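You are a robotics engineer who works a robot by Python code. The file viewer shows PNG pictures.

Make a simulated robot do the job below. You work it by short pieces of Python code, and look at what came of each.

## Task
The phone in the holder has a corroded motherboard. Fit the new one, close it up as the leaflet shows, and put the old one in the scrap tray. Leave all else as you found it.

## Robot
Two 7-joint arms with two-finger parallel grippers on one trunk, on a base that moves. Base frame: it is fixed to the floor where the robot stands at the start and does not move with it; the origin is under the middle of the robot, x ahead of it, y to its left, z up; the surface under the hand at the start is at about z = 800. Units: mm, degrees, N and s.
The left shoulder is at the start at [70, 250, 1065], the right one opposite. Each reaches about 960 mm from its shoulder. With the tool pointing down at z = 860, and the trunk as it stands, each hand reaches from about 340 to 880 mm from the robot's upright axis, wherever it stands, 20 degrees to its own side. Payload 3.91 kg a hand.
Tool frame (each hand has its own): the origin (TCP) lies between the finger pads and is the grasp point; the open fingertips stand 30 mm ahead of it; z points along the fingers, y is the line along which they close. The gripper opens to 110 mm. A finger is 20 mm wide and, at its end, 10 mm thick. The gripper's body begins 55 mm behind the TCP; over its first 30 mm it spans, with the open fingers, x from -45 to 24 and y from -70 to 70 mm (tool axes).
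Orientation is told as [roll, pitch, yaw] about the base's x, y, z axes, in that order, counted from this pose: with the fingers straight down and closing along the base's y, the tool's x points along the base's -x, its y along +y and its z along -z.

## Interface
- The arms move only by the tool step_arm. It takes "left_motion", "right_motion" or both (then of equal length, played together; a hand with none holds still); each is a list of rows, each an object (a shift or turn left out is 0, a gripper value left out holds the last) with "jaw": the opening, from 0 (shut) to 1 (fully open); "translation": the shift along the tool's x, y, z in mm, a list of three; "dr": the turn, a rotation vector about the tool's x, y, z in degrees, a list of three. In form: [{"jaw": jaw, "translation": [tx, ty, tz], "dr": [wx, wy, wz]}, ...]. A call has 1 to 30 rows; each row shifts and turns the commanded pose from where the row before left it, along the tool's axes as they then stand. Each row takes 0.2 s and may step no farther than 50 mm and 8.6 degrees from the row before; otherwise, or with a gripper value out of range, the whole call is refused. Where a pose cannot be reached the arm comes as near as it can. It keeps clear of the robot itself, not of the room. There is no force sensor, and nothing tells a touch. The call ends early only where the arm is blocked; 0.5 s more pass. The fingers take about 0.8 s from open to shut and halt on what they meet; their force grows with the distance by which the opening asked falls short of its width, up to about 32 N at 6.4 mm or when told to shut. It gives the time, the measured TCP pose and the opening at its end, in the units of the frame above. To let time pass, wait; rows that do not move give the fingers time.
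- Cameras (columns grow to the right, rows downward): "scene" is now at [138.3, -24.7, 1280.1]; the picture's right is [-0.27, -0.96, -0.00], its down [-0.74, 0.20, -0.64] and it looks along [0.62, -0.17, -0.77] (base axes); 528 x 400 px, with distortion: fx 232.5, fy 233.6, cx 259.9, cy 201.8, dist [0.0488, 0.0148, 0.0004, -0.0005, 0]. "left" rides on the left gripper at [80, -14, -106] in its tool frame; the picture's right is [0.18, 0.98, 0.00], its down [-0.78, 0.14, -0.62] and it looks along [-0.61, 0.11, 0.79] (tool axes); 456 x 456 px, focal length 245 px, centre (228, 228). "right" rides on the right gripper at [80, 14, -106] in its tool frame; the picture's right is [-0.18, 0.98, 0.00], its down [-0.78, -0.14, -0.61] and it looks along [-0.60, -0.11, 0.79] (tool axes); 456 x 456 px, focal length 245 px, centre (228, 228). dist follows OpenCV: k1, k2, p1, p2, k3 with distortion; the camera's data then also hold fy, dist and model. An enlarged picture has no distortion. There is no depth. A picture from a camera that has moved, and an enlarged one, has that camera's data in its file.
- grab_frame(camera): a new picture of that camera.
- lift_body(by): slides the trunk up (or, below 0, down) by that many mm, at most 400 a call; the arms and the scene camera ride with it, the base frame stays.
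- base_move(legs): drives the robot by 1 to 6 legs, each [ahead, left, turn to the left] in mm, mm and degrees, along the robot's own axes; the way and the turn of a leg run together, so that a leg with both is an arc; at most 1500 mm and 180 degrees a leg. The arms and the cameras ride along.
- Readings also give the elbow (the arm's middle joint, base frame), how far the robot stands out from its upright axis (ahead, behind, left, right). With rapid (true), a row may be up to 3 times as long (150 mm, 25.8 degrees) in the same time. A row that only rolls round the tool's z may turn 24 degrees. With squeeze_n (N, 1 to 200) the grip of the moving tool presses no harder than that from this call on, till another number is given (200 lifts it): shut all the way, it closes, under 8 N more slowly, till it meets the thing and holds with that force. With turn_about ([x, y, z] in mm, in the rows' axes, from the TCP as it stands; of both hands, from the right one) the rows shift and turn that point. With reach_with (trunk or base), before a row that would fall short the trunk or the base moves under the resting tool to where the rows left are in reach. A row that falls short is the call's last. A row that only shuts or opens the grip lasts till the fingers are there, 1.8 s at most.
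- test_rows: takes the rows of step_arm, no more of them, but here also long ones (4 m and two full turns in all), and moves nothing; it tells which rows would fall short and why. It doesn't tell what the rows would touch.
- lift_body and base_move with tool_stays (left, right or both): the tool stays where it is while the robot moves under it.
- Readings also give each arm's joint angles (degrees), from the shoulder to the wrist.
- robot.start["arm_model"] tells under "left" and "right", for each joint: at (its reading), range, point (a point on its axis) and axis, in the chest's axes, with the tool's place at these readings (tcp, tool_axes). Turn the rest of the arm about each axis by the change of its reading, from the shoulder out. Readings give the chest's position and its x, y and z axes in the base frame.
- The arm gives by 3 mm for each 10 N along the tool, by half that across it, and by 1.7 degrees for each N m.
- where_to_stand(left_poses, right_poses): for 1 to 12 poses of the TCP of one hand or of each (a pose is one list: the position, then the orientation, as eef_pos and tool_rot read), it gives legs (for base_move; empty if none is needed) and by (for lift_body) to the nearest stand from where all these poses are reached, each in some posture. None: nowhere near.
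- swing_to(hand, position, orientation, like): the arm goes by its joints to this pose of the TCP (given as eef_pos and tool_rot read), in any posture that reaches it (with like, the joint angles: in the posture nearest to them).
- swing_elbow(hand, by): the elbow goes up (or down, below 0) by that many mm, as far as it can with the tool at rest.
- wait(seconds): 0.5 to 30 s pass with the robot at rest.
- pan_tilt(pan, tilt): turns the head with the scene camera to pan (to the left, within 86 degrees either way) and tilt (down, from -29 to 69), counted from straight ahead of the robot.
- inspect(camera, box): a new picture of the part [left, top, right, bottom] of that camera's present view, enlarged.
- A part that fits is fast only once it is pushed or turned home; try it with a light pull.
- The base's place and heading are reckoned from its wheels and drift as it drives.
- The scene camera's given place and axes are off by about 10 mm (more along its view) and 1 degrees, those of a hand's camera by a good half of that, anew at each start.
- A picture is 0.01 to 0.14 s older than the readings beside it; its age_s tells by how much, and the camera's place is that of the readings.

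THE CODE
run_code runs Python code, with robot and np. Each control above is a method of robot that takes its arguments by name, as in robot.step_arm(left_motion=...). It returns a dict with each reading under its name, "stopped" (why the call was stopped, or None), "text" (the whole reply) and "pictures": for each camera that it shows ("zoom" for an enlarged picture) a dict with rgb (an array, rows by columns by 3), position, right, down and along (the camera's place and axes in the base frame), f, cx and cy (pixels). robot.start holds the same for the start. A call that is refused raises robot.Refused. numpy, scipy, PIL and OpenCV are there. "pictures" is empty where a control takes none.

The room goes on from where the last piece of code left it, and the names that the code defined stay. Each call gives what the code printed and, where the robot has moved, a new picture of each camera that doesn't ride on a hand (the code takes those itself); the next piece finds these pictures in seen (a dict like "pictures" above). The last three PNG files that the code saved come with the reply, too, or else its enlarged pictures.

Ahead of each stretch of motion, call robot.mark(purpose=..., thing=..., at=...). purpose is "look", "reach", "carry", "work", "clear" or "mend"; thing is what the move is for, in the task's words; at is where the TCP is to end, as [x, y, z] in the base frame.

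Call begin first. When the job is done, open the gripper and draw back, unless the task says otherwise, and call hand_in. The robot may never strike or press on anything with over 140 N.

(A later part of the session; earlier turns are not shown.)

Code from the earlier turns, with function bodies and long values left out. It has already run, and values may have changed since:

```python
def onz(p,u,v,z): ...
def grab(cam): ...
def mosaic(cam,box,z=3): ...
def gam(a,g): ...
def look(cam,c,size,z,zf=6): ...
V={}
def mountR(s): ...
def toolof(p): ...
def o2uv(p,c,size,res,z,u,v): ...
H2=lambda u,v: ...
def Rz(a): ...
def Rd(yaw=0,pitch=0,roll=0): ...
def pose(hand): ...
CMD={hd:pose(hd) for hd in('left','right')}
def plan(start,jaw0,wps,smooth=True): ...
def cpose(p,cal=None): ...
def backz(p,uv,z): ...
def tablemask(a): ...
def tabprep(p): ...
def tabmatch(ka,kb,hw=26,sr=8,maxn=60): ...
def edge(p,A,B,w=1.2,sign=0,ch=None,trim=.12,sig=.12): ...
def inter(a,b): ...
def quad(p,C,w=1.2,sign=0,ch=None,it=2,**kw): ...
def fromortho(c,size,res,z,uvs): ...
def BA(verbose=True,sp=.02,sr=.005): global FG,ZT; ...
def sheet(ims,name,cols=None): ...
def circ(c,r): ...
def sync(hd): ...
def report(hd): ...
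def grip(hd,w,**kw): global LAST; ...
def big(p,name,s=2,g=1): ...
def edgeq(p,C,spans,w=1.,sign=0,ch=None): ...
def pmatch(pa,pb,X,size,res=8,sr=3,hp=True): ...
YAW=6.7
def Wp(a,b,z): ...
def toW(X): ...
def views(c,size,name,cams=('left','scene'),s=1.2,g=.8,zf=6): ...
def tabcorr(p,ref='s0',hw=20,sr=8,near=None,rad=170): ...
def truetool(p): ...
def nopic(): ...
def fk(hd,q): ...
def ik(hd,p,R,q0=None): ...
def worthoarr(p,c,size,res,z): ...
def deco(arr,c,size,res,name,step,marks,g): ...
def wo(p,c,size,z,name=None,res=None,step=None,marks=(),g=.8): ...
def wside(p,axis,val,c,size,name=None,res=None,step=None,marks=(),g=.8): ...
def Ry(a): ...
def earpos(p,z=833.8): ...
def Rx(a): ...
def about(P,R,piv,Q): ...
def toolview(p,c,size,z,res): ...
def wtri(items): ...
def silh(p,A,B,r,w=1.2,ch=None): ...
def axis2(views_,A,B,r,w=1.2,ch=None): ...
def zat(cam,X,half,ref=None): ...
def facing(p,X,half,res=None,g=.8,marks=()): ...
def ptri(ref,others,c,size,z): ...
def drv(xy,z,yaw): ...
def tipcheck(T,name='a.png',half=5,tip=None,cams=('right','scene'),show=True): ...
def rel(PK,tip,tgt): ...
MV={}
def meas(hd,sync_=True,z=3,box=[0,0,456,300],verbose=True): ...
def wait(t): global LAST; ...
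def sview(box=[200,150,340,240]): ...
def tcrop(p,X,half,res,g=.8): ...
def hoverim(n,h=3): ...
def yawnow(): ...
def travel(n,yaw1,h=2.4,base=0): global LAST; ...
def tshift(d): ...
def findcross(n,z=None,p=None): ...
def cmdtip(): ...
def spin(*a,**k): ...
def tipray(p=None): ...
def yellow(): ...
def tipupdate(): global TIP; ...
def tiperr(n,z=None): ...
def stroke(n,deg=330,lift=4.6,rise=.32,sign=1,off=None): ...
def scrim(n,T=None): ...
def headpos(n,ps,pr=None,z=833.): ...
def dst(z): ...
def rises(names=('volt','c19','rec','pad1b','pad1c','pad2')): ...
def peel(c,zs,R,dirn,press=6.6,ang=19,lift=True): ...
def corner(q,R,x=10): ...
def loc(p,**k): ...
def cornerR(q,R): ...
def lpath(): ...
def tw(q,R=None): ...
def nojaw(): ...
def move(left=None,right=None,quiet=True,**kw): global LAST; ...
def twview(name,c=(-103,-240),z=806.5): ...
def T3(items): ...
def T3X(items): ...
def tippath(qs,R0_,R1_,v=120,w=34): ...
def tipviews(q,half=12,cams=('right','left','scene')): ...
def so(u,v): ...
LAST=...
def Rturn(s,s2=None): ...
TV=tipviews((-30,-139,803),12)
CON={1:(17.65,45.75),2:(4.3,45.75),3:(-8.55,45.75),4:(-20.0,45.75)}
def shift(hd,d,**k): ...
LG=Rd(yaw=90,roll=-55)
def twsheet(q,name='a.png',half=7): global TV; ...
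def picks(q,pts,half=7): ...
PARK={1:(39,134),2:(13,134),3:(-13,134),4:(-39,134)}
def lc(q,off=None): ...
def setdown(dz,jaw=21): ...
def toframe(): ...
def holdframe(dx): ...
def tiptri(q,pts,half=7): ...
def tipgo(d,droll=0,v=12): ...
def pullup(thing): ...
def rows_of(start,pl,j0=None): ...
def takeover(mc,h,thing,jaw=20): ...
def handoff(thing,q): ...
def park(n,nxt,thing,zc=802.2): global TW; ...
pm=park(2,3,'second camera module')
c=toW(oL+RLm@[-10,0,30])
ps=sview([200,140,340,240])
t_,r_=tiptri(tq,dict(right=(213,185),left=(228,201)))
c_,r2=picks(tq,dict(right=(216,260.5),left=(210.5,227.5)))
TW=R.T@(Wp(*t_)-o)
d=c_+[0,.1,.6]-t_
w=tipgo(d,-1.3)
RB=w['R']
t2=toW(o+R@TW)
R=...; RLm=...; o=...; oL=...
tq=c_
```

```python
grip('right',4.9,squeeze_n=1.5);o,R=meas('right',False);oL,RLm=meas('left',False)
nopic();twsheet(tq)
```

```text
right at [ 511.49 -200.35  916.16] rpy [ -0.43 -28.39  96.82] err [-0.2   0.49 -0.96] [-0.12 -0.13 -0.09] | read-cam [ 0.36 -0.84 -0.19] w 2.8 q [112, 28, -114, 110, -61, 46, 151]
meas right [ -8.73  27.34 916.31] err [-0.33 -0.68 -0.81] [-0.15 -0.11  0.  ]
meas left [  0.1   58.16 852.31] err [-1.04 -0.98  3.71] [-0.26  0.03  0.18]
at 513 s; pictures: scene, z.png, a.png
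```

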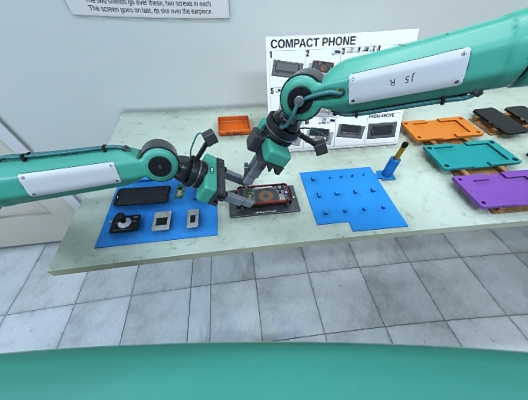

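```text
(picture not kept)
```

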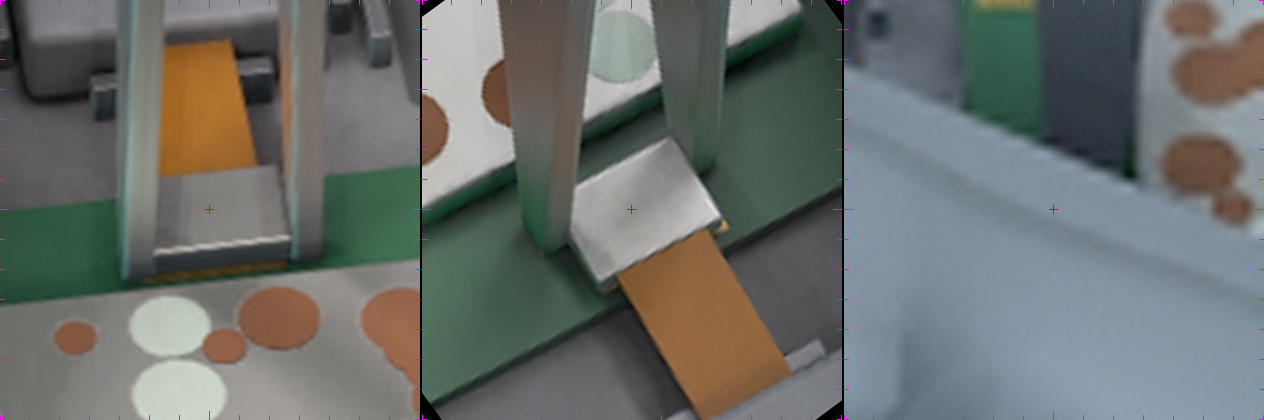

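```python
print(tiptri(tq,dict(right=(139,281),left=(286,168))),tiptri(tq,dict(right=(308,261),left=(134,250))),c_)
print(picks(tq,dict(right=(290,237),left=(550-422,201))),LAST['time_s'])
a=wo(TV['right'],(-8.5,45.5),(10,10),826.5,res=50);b=wo(TV['left'],(-8.5,45.5),(10,10),826.5,res=50)
ps=sview([200,140,340,240])
sheet([a,b,wside(ps,'x',-8.5,(890,45),(140,50),res=3.6)],'a.png')
```

```text
(array([-11.38,  44.41, 826.61]), [0.28, 0.28]) (array([ -5.59,  44.49, 826.54]), [0.19, 0.19]) [ -8.47  45.51 827.74]
(array([ -6.12,  43.91, 827.76]), array([0.12, 0.12])) 513.4
at 513 s; pictures: a.png
```

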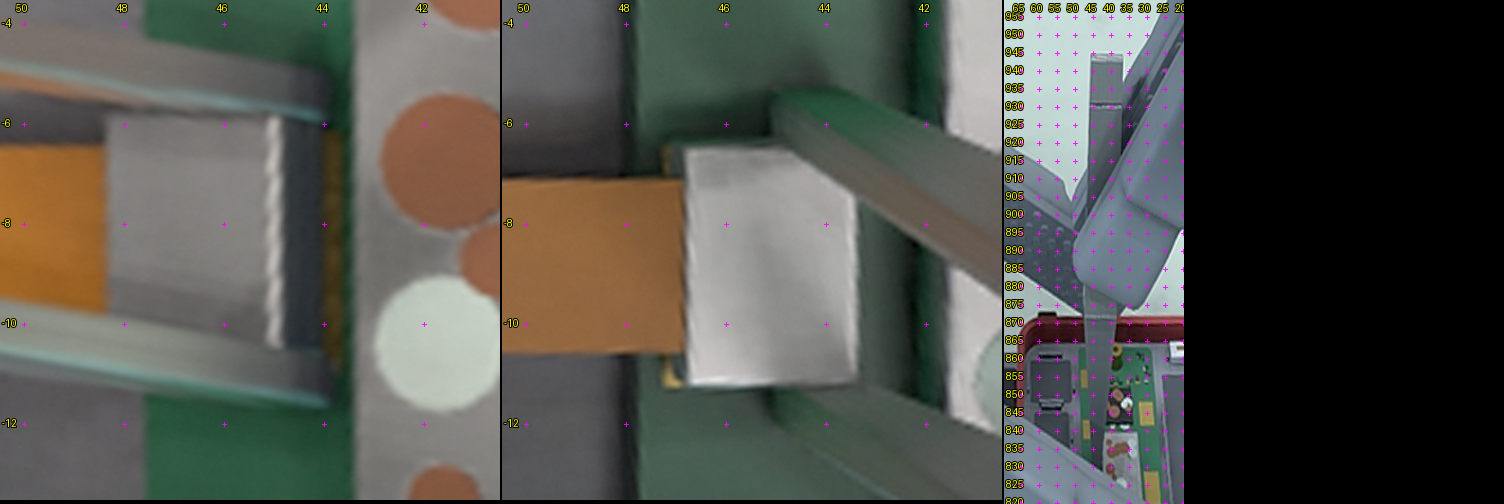

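```python
t0=LAST['time_s'];grip('right',0.5,squeeze_n=1.5);print(LAST['time_s']-t0)
o,R=meas('right',False);oL,RLm=meas('left',False)
nopic();twsheet(tq)
```

```text
right at [ 508.35 -200.93  915.76] rpy [ -0.28 -28.21  96.81] err [-3.34 -0.09 -1.36] [-0.3  -0.01 -0.03] | read-cam [ 3.1  -0.36  0.61] w 3.6 q [112, 28, -114, 110, -61, 46, 151]
1.0
meas right [ -9.05  27.34 916.58] err [-0.66 -0.69 -0.54] [-0.29  0.03 -0.02]
meas left [  0.07  58.19 852.25] err [-1.07 -0.95  3.65] [-0.31  0.02  0.19]
at 514 s; pictures: scene, z.png, a.png
```

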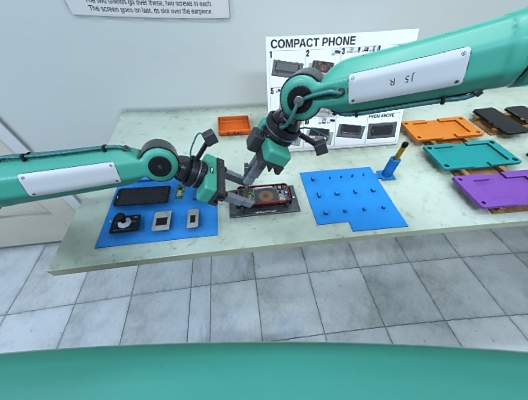

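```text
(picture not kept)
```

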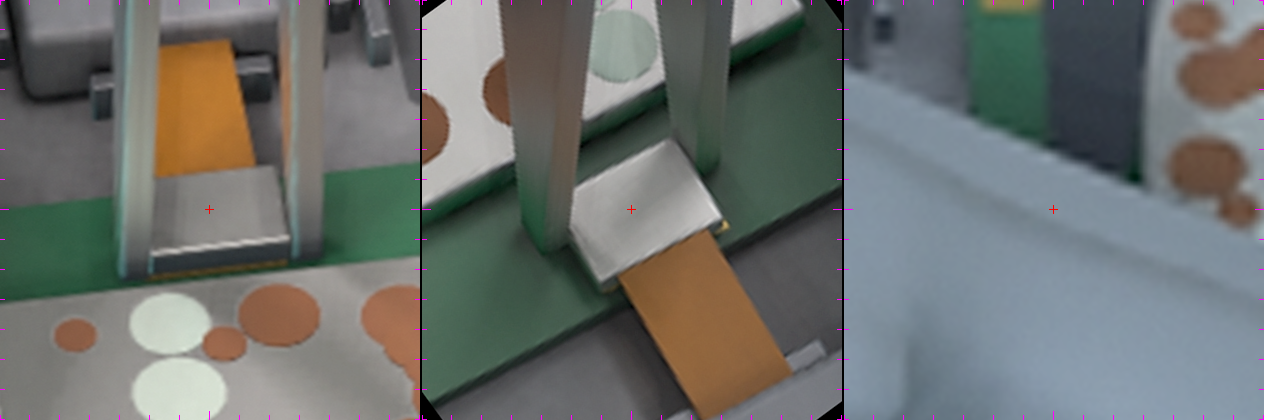

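```python
o,R=pullup('earpiece module')
nopic();twsheet((-8.6,53,850),half=13)
```

```text
meas right [ -9.23  27.34 938.66] err [-0.84 -0.69 -0.46] [-0.36 -0.36  0.01]
meas left [  0.1   58.26 852.34] err [-1.04 -0.88  3.74] [-0.29  0.04  0.18]
2.7
at 517 s; pictures: scene, z.png, a.png
```

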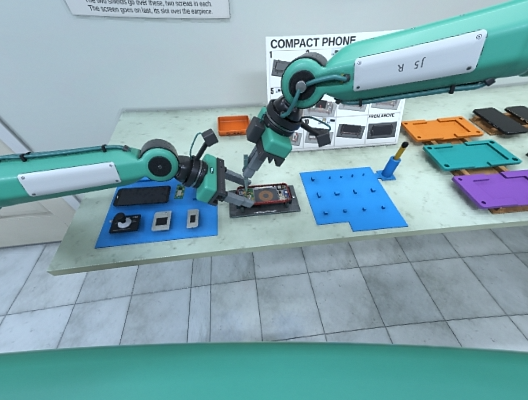

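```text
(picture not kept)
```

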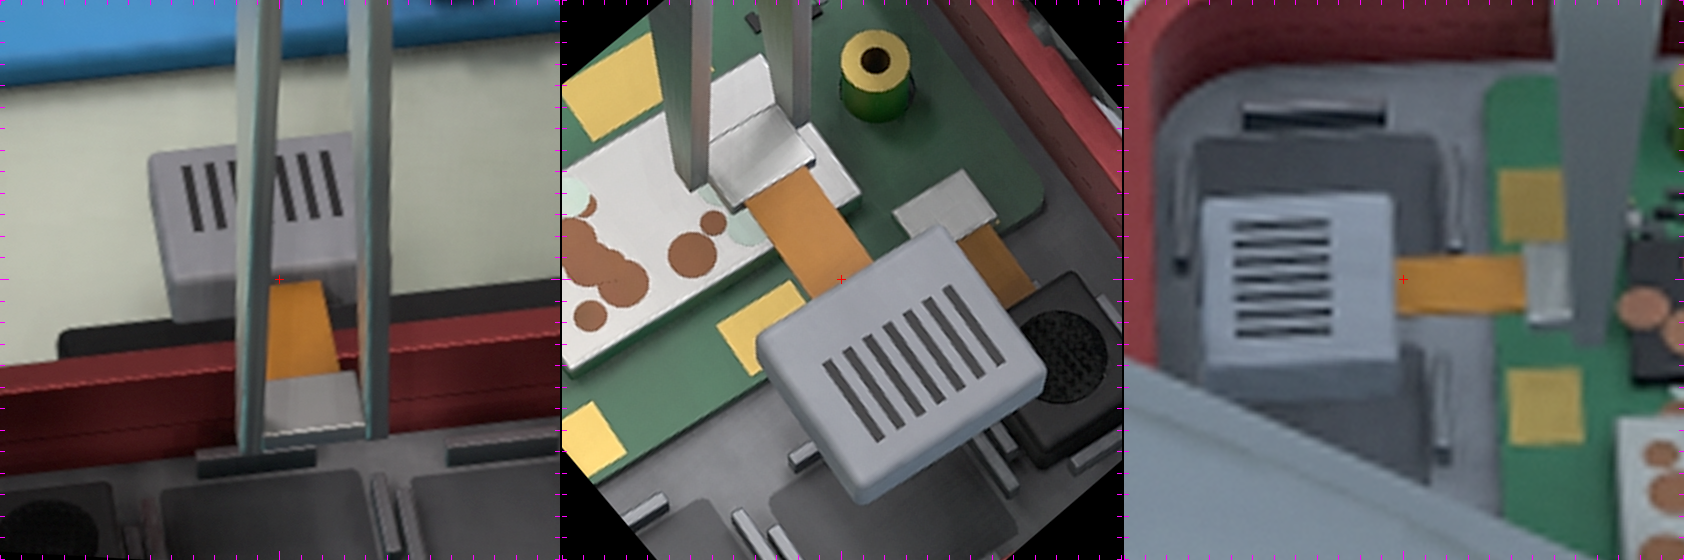

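```python
q=(-8.6,53,850);P=[]
for r_,l_ in [((150,155),(484,368)),((168,280),(378,226))]:
    P.append(picks(q,dict(right=r_,left=l_),13)[0]);print(P[-1])
zt=(P[0][2]+P[1][2])/2
pk=facing(TV['left'],Wp(*q),13,res=280/13)[1]
C=[toW(onz(*pk(*uv),zt)) for uv in [(484,368),(378,226),(195,335),(298,484)]];mc=np.mean(C,0);print(np.round(C,2),mc)
c=takeover(mc+[.3,0,0],3.0,'earpiece module')
o,R=meas('right',False);nopic();twsheet((-8.6,53,850),half=13)
```

```text
[-13.77  61.82 850.31]
[-13.8   53.38 850.36]
[[-13.98  61.88 850.34]
 [-13.84  53.39 850.34]
 [ -3.78  53.27 850.34]
 [ -3.8   61.85 850.34]] [ -8.85  57.6  850.34]
meas left [ -8.54  75.97 872.95] err [-0.69 -1.26  0.61] [-0.13 -0.26  0.24]
corner [ -8.35  57.08 847.59] err [ 0.2  -0.52 -0.14] 21.4
meas right [ -8.94  27.56 938.34] err [-0.55 -0.47 -0.78] [-0.39 -0.31  0.01]
at 519 s; pictures: scene, z.png, a.png
```

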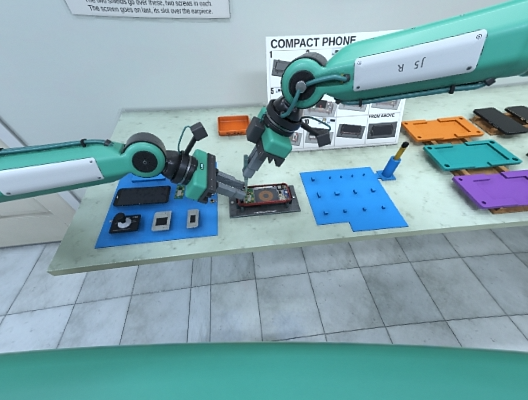

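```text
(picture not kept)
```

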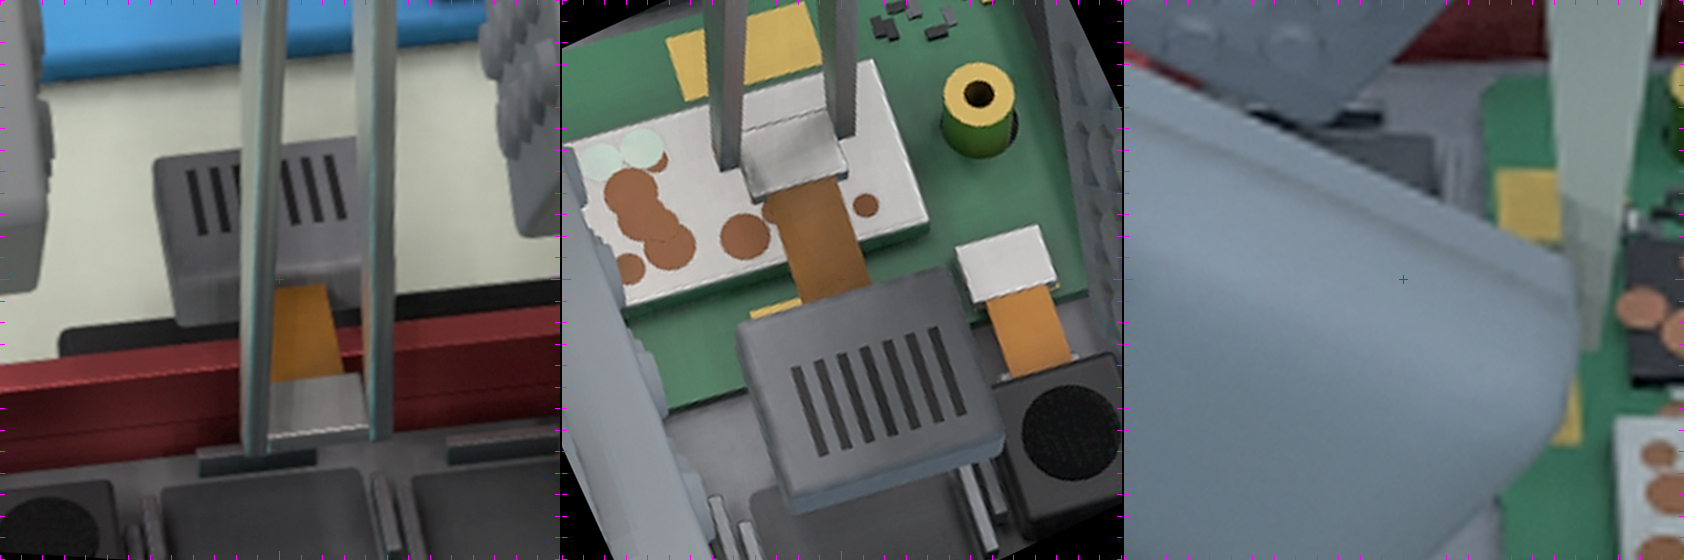

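```python
o,R,oL,RLm=handoff('earpiece module',(-8.6,53,850))
```

```text
left at [ 505.47 -152.95  869.81] rpy [-0.42 54.84 96.49] err [-1.02 -1.04 -2.53] [ 0.19 -0.22  0.13] | read-cam [-0.32 -2.28  2.74] w 9.5 q [76, 50, -87, 120, 98, -35, 156]
meas right [ -8.91  27.62 942.36] err [-0.51 -0.4  -1.26] [-0.05 -0.31  0.  ]
meas left [ -8.55  76.23 872.47] err [-0.7  -1.01  0.14] [ 0.18 -0.28  0.19]
2.7 9.5
at 521 s; pictures: scene, z.png, a.png
```

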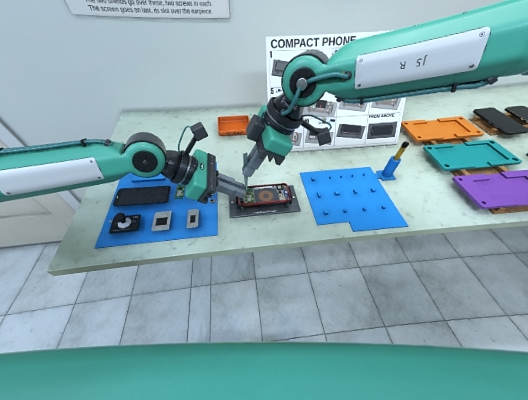

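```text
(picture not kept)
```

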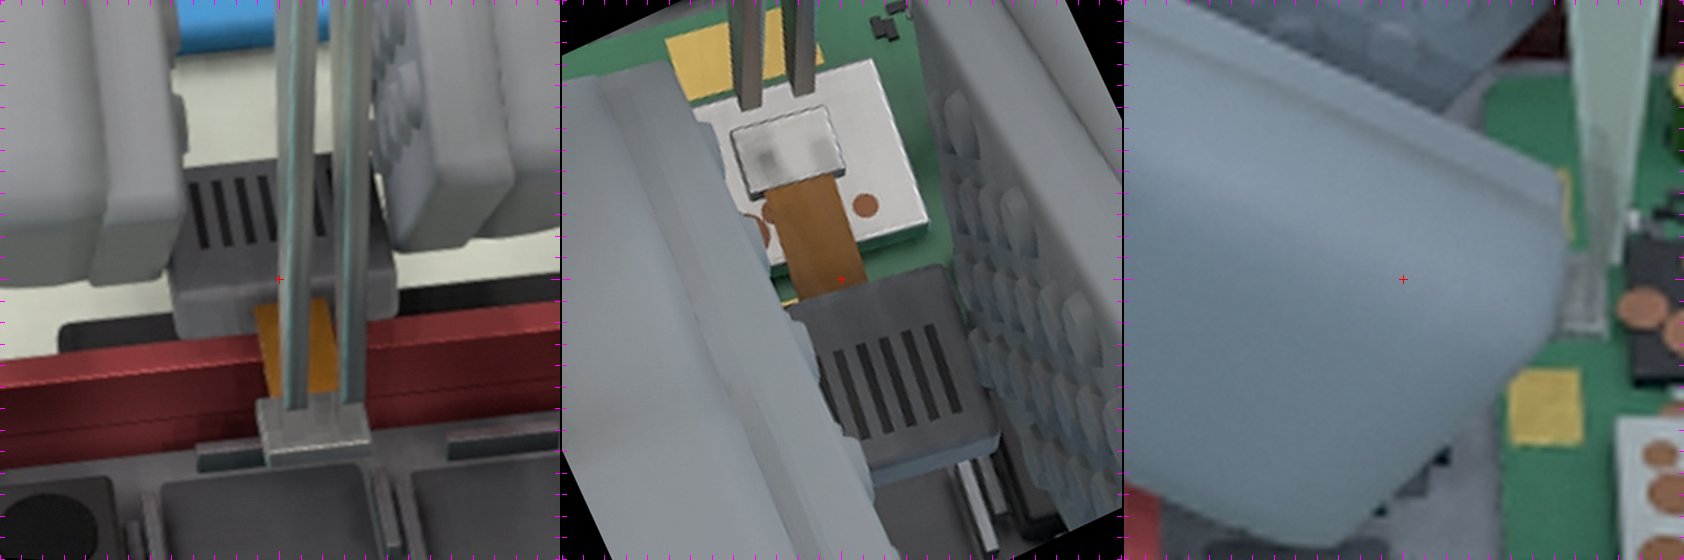

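```python
TW=TW+np.array([.5,0,.86])*2.0
PARK[3]=(-13,135.5);CON[4]=(-19.6,45.7)
pm=park(3,4,'earpiece module',zc=802.0)
oL,RLm=toframe()
c=toW(oL+RLm@[-10,0,30]);holdframe(-c[0]*1.3 if abs(c[0])>.3 else 0)
o,R=meas('right',False);ps=sview([200,140,340,240]);print(toW(o+R@TW))
tq=np.array([-20,45.7,830.]);nopic();twsheet(tq);sheet([big(pm,None,1.2,.8),wside(ps,'x',-20,(890,45),(140,50),res=6)],'b.png')
```

```text
meas left [-12.73 154.23 828.7 ] err [-0.43 -0.91  2.1 ] [-0.01 -0.3   0.15]
corner [-12.54 135.39 803.3 ] 9.5
left at [492.08 -77.44 827.3 ] rpy [-0.68 55.3  96.38] err [-0.9  -2.38  0.7 ] [-0.25 -0.42  0.23] | read-cam [ 0.47 -0.1   0.34] w 19.2 q [68, 61, -85, 120, 108, -35, 137]
meas left [ -0.45  58.45 851.74] err [-1.15 -0.69  0.94] [ 0.39 -0.03  0.19]
corner [ -0.37  39.78 826.21] 73.3
left at [ 515.19 -170.77  849.68] rpy [-0.48 54.95 96.31] err [-2.38 -1.95 -1.12] [ 0.08 -0.27  0.01] | read-cam [ 0.86 -0.86  1.76] w 58.9 q [74, 47, -88, 116, 96, -34, 156]
meas left [  0.08  57.98 851.79] err [-1.1  -1.16  3.19] [ 0.28 -0.11  0.13]
corner [  0.17  39.26 826.3 ] 58.9
meas right [-20.32  27.85 921.85] err [-0.65 -0.55 -1.11] [-0.04 -0.27  0.02]
[-19.53  45.68 831.98]
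at 528 s; pictures: scene, z.png, a.png, b.png
```

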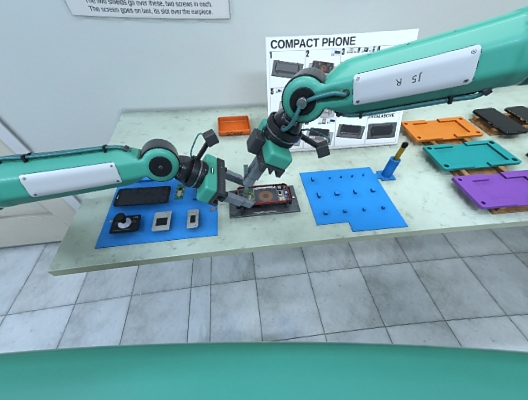

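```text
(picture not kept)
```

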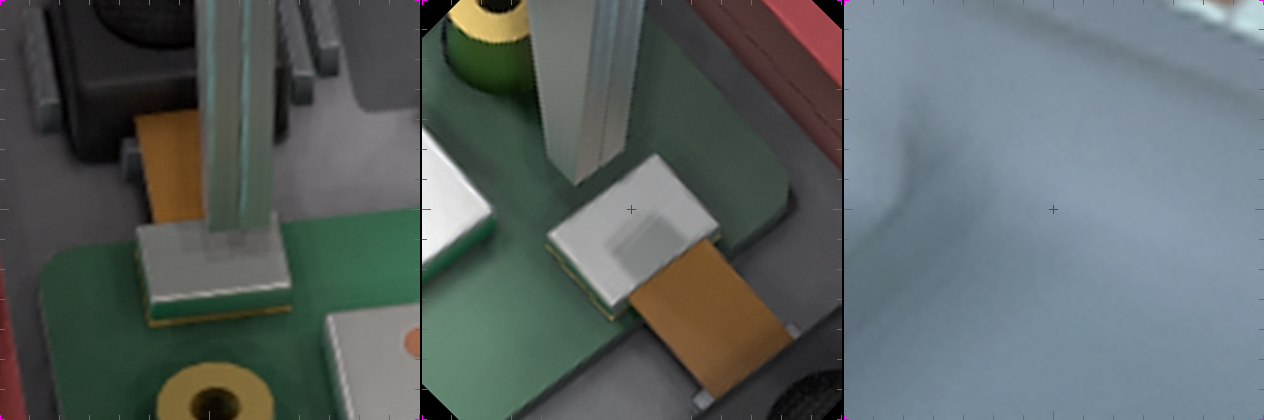

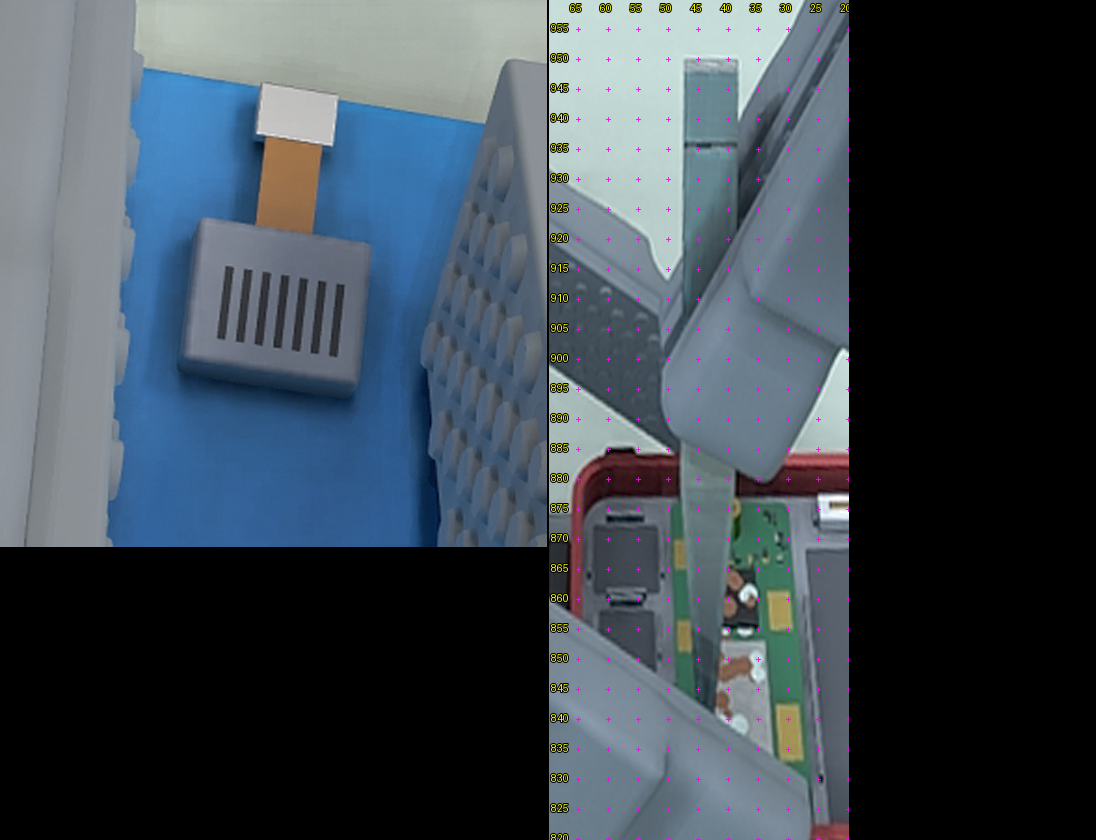

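```python
t_,r_=tiptri(tq,dict(right=(240,228),left=(179,167)));c_,r2=picks(tq,dict(right=(213,256.5),left=(211.5,229.5)))
print(t_,r_,c_,r2)
TW=R.T@(Wp(*t_)-o);print(TW)
d=c_+[.4,.4,.6]-t_;print(d)
w=tipgo(d,0.7);RB=w['R']
robot.mark(purpose='reach',thing='small black module',at=w['p'].tolist())
move(right=[w])
o,R=meas('right',False);oL,RLm=meas('left',False);t2=toW(o+R@TW);print('tip',t2,t2-c_)
if abs((t2-c_)[0]-.3)<.8 and abs((t2-c_)[1]-.1)<.7 and (t2-c_)[2]>0.1:
    grip('right',5.0,squeeze_n=1.5);o,R=meas('right',False);oL,RLm=meas('left',False)
tq=c_;nopic();twsheet(tq)
```

```text
[-19.53  43.81 831.83] [0.17, 0.17] [-20.03  45.57 827.82] [0.13 0.13]
[28.89  0.05 86.74]
[-0.1   2.16 -3.41]
meas right [-20.44  29.22 918.35] err [-0.8  -0.26 -0.99] [-0.24 -0.32 -0.  ]
meas left [  0.12  58.04 851.87] err [-1.07 -1.1   3.27] [0.21 0.03 0.14]
tip [-19.69  45.95 828.47] [0.34 0.38 0.65]
right at [ 498.06 -200.11  918.68] rpy [ -0.4  -28.97  96.82] err [-2.3   0.61 -0.67] [-0.22 -0.19 -0.07] | read-cam [ 0.9  -1.78 -1.71] w 4.0 q [113, 29, -114, 112, -62, 45, 152]
meas right [-20.22  28.71 918.19] err [-0.58 -0.77 -1.16] [-0.2  -0.15  0.  ]
meas left [  0.13  58.06 851.83] err [-1.06 -1.07  3.23] [0.16 0.07 0.14]
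at 530 s; pictures: scene, z.png, a.png
```

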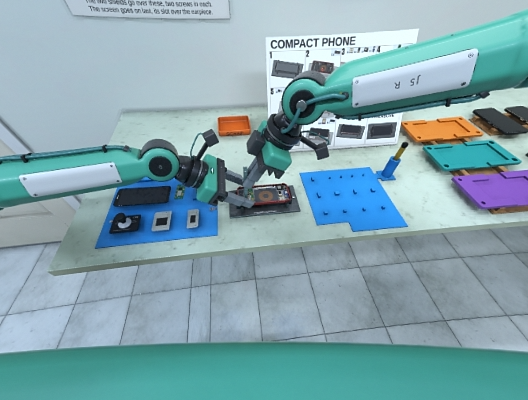

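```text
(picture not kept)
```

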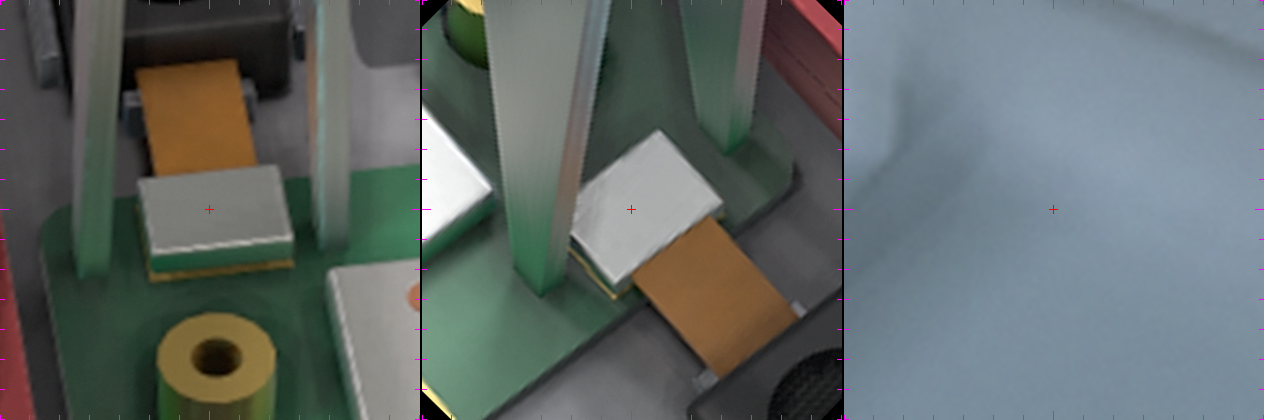

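```python
grip('right',0.5,squeeze_n=1.5)
o,R=meas('right',False);oL,RLm=meas('left',False)
nopic();twsheet(tq)
```

```text
right at [ 497.95 -200.1   918.79] rpy [ -0.4  -28.97  96.83] err [-2.4   0.61 -0.55] [-0.22 -0.19 -0.07] | read-cam [ 0.9  -1.69 -1.63] w 4.7 q [113, 29, -114, 112, -62, 45, 152]
meas right [-20.28  28.92 918.44] err [-0.64 -0.56 -0.91] [-0.24 -0.15  0.01]
meas left [  0.12  58.02 851.86] err [-1.06 -1.12  3.26] [0.18 0.07 0.15]
at 530 s; pictures: scene, z.png, a.png
```

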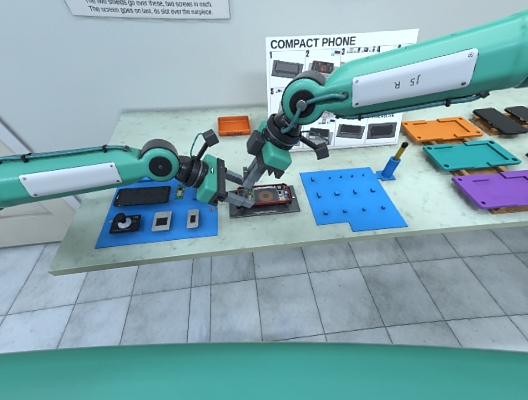

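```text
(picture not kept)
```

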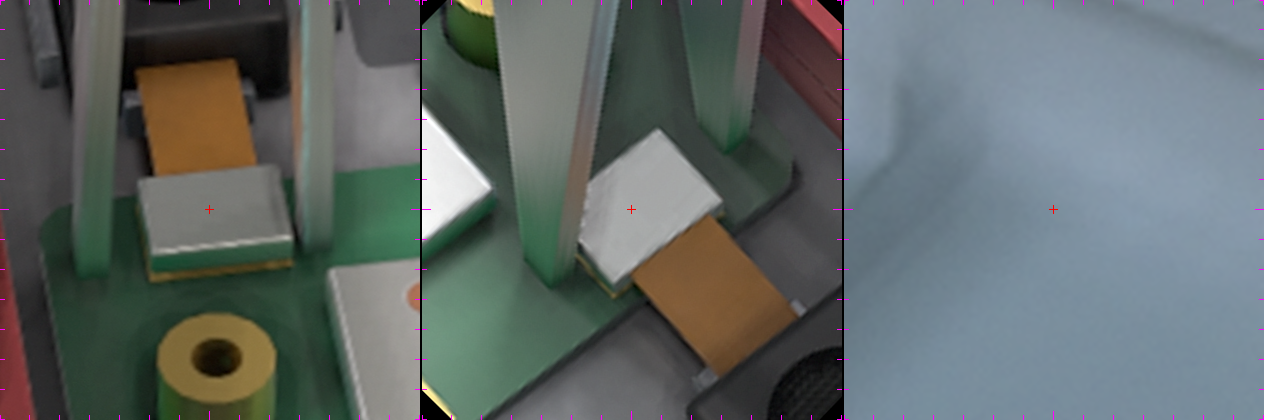

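```python
move(right=[dict(p=CMD['right'][0],t=.4)],squeeze_n=2.5);print(LAST['right_width'])
o,R=meas('right',False);oL,RLm=meas('left',False)
nopic();twsheet(tq)
```

```text
2.6
meas right [-20.4   28.95 918.27] err [-0.76 -0.53 -1.08] [-0.23 -0.12  0.01]
meas left [  0.12  58.02 851.82] err [-1.06 -1.12  3.22] [0.16 0.07 0.16]
at 531 s; pictures: scene, z.png, a.png
```

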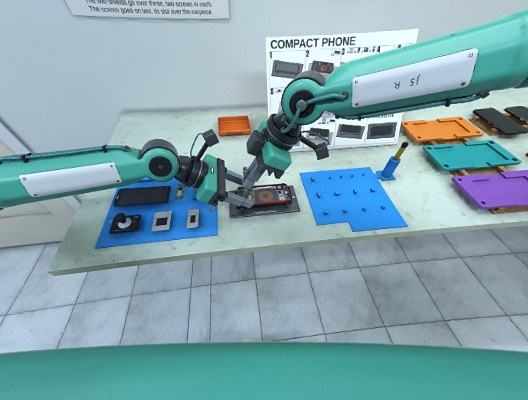

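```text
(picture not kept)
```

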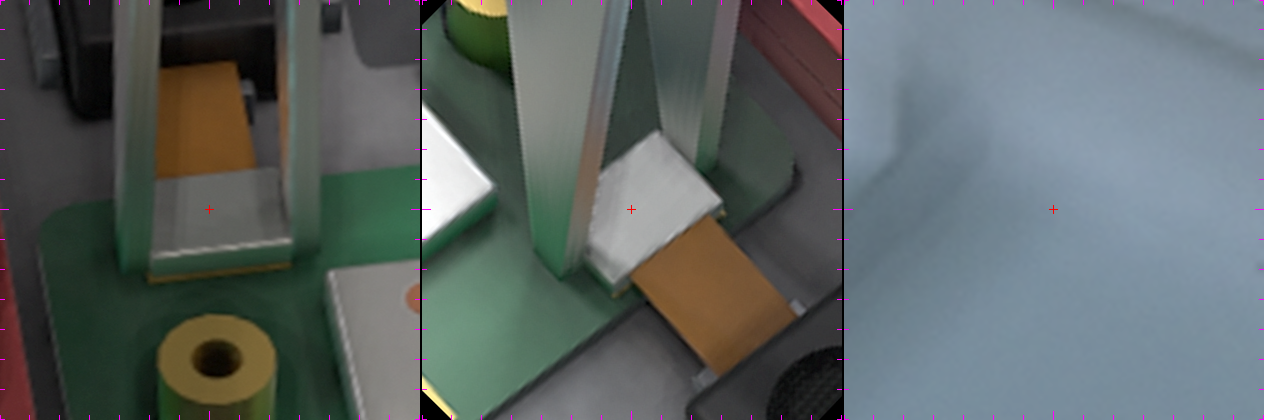

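```python
o,R=pullup('small black module')
nopic();twsheet((-20,53,850),half=13)
```

```text
meas right [-20.09  29.1  940.55] err [-0.45 -0.37 -0.79] [-0.32 -0.1   0.03]
meas left [  0.13  58.04 851.82] err [-1.05 -1.1   3.22] [0.13 0.12 0.16]
2.8
at 533 s; pictures: scene, z.png, a.png
```

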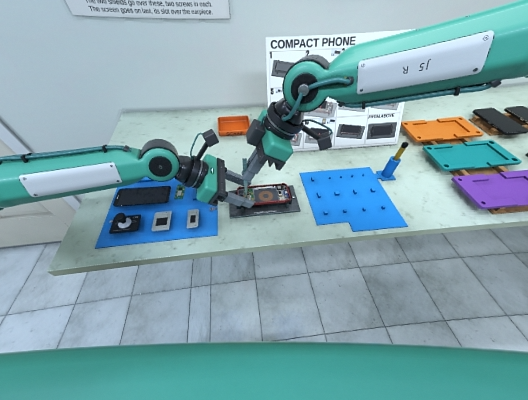

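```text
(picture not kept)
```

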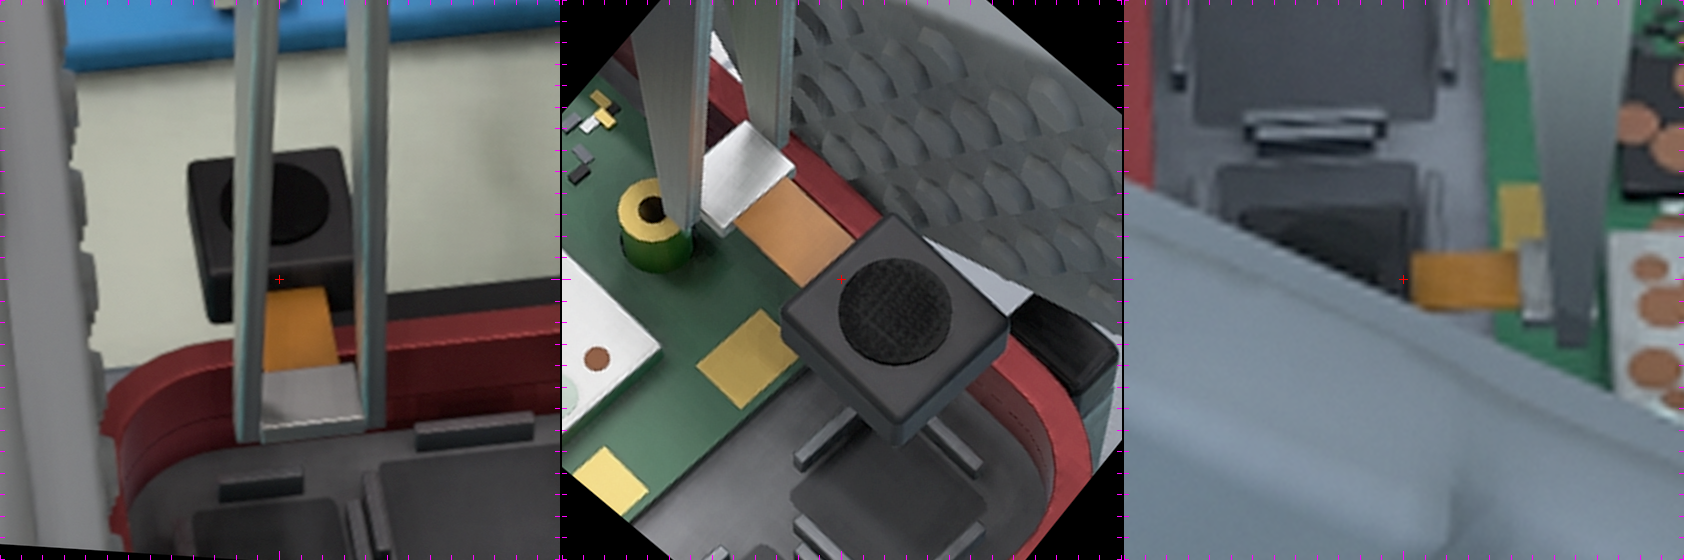

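```python
q=(-20,53,850);P=[]
for r_,l_ in [((189,163),(445,320)),((339,149),(335,423)),((205,274),(328,214))]:
    P.append(picks(q,dict(right=r_,left=l_),13)[0]);print(P[-1])
mc=(P[1]+P[2])/2;print(mc)
c=takeover(mc+[0,1.3,0],3.3,'small black module',jaw=18)
o,R=meas('right',False);nopic();twsheet((-20,53,850),half=13)
```

```text
[-23.51  60.04 851.23]
[-16.37  60.13 851.11]
[-23.52  52.58 851.31]
[-19.95  56.36 851.21]
meas left [-20.43  76.14 873.26] err [-1.19 -1.16  0.35] [ 0.12 -0.04  0.3 ]
corner [-20.32  57.35 847.82] err [-0.37 -0.3  -0.49] 20.6
meas right [-19.7   29.11 940.34] err [-0.06 -0.37 -1.  ] [-0.31 -0.08  0.02]
at 535 s; pictures: scene, z.png, a.png
```

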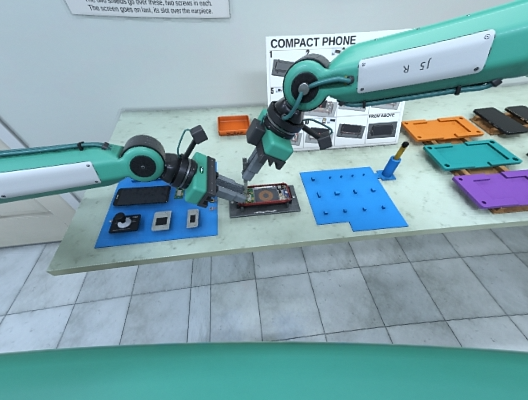

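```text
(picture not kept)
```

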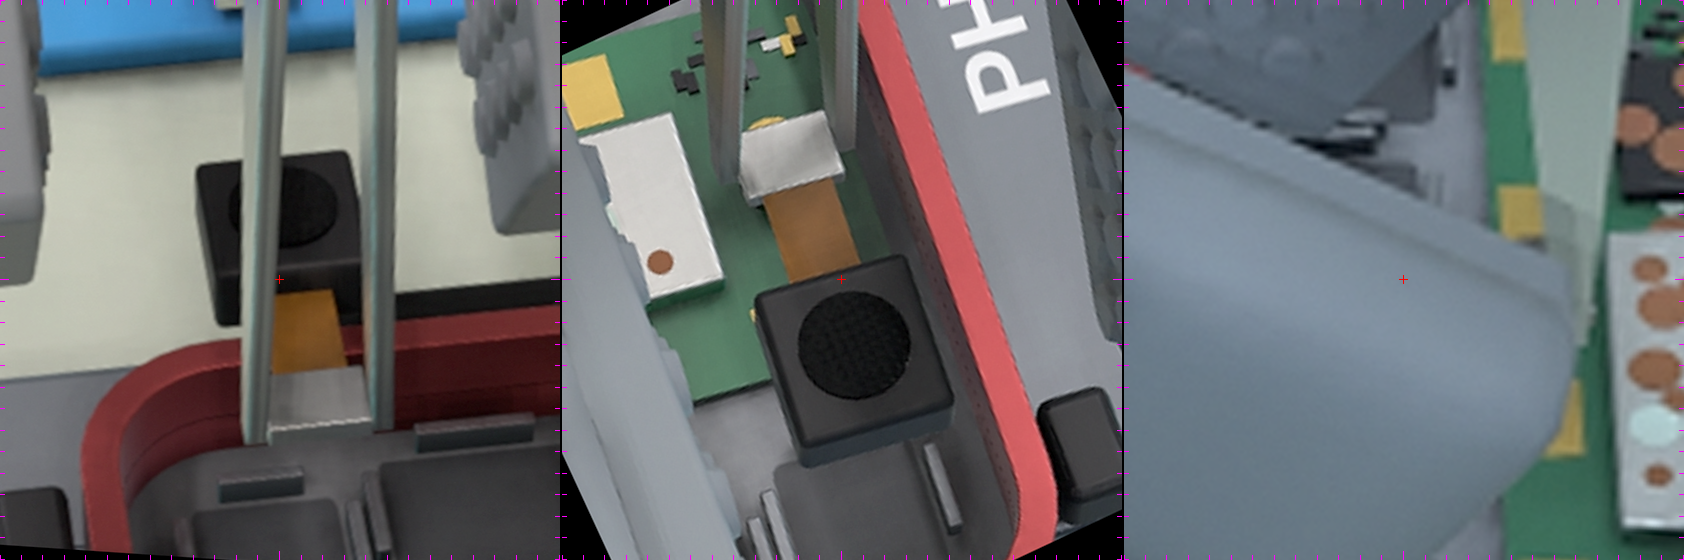

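```python
o,R,oL,RLm=handoff('small black module',(-20,53,850))
```

```text
left at [ 492.41 -154.79  870.93] rpy [-0.13 55.1  96.91] err [-2.76 -1.61 -1.98] [-0.09 -0.08  0.32] | read-cam [ 2.25 -0.45  1.61] w 6.6 q [77, 50, -88, 122, 96, -34, 159]
meas right [-19.6   28.77 945.03] err [ 0.05 -0.71 -0.82] [-0.36 -0.01  0.02]
meas left [-20.22  75.96 873.28] err [-0.97 -1.33  0.37] [ 0.02 -0.15  0.32]
2.4 6.6
at 538 s; pictures: scene, z.png, a.png
```

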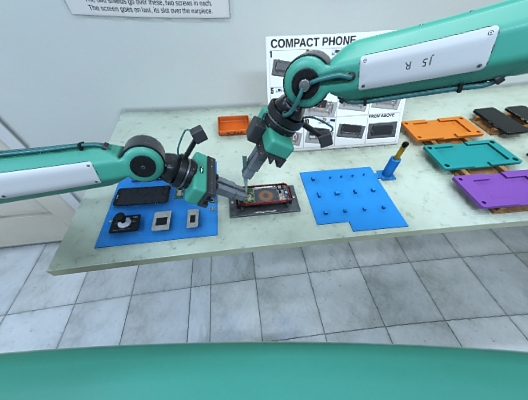

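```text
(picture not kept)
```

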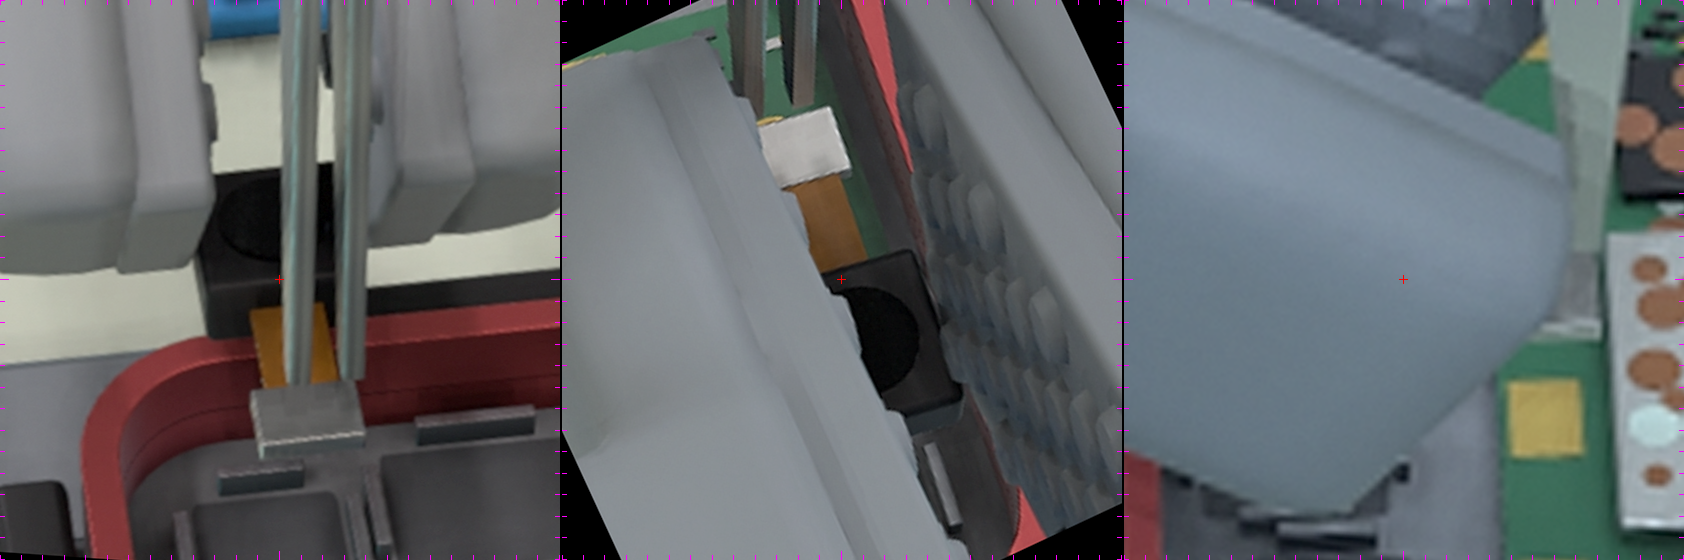

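```python
ps=mosaic('scene',[150,20,430,260],4);loc(ps,verbose=False);print(ps['delta'])
wo(ps,(200,20),(330,460),799.3,'a.png',res=2.5)
pz=zat('scene',Wp(275,105,810),55);pz['delta']=ps['delta'];big(pz,'b.png',1.6,.9);V['s_tray']=pz
for uv in [(268,153),(397,146),(266,38),(417,30)]: print(toW(onz(seen['scene']|{'cam':'scene','delta':ps['delta']},*uv,799.3)) if uv[1]>100 else '')
```

```text
[ 0.32  0.15  0.25  0.03 -0.    0.03]
[198.3 -41.9 799.3]
[ 187.21 -475.83  799.3 ]
at 538 s; pictures: a.png, b.png
```

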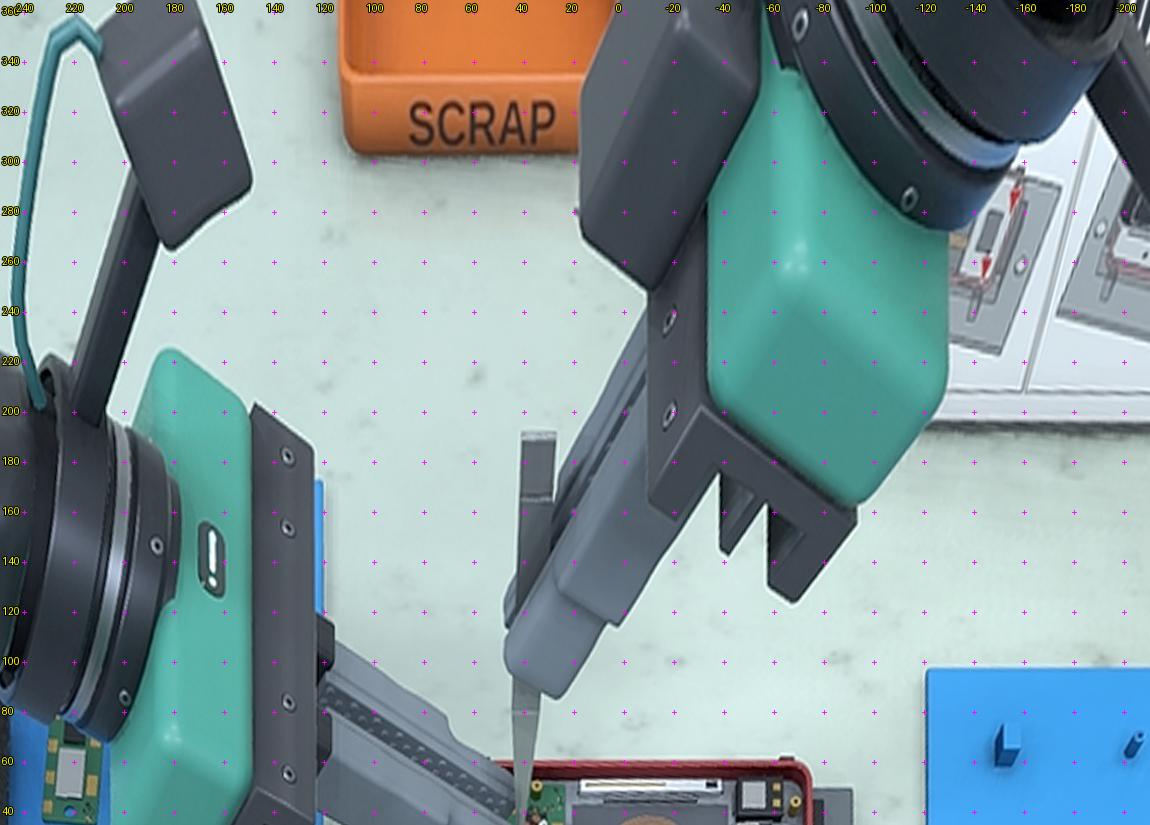

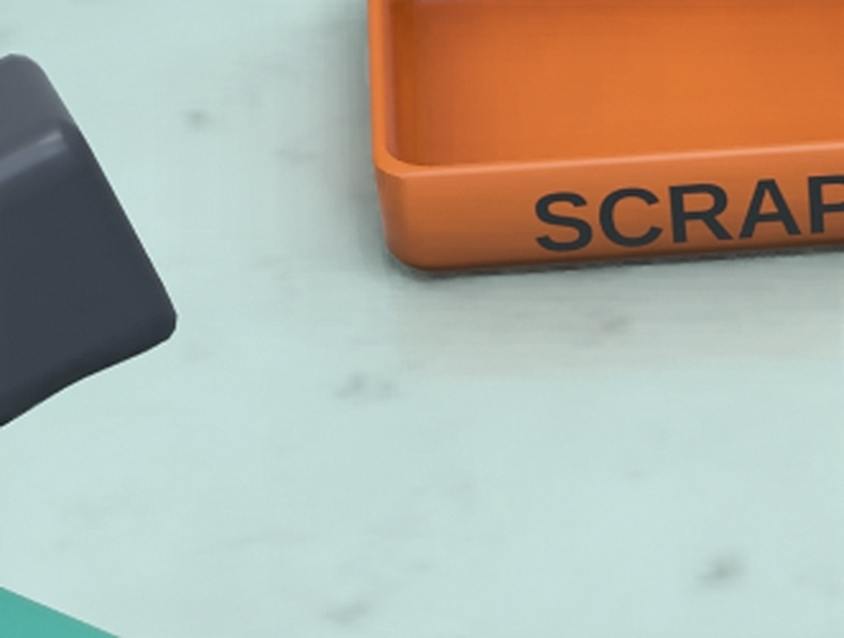

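```python
TW=TW+np.array([.5,0,.86])*2.0
x,y=PARK[4]=(-39,135);zc=801.9
wl=[dict(**lc((-22,80,850)),v=70),dict(**lc((-37,122,835)),v=120),dict(**lc((x,y,815)),v=90),dict(**lc((x,y,zc+3)),v=40),dict(**lc((x,y,zc)),v=10)]
wr=[dict(p=CMD['right'][0],t=.4),dict(**tw((-10,25,858),RB),v=80),dict(**tw((58,-72,858),RB),v=110)]
robot.mark(purpose='carry',thing='small black module',at=wl[-1]['p'].tolist())
move(left=wl,right=wr,squeeze_n=12)
oL,RLm=meas('left',False);print('corner',toW(oL+RLm@[-10,0,30]),LAST['left_width'],LAST['right_width'])
robot.mark(purpose='clear',thing='small black module',at=wl[-1]['p'].tolist())
grip('left',16)
pm=zat('left',Wp(x,y-3,803),16,MV['left'])
o,R=meas('right',False,box=[0,100,456,300])
pr=zat('right',Wp(0,45,827),36,MV['right']);pl_=zat('left',Wp(0,45,827),36,MV['left']);ps=sview([200,140,340,240])
V['r_nomod']=pr;V['l_nomod']=pl_;V['s_nomod']=ps
nopic();sheet([big(pm,None,1.,.8),big(grab('right'),None,1.2)],'a.png');sheet([wo(p_,(0,45),(62,44),826.5,res=13) for p_ in (pr,pl_,ps)],'b.png')
```

```text
meas left [-38.87 153.92 828.9 ] err [-0.57 -0.71  2.41] [-0.28 -0.23  0.26]
corner [-38.68 134.96 803.6 ] 6.6 1.7
left at [466.1  -79.7  826.63] rpy [-0.54 54.9  96.6 ] err [-1.12 -1.11  0.13] [ 0.14 -0.3   0.34] | read-cam [ 0.35 -1.54  0.71] w 16.1 q [70, 62, -88, 124, 104, -32, 142]
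meas right [ 57.86 -89.8  949.31] err [ 0.11 -0.71 -0.49] [-0.41  0.03  0.04]
at 541 s; pictures: scene, z.png, a.png, b.png
```

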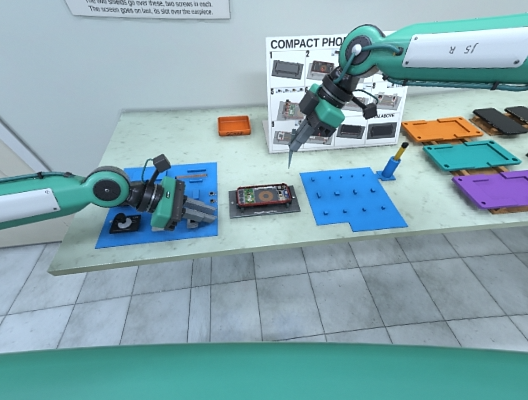

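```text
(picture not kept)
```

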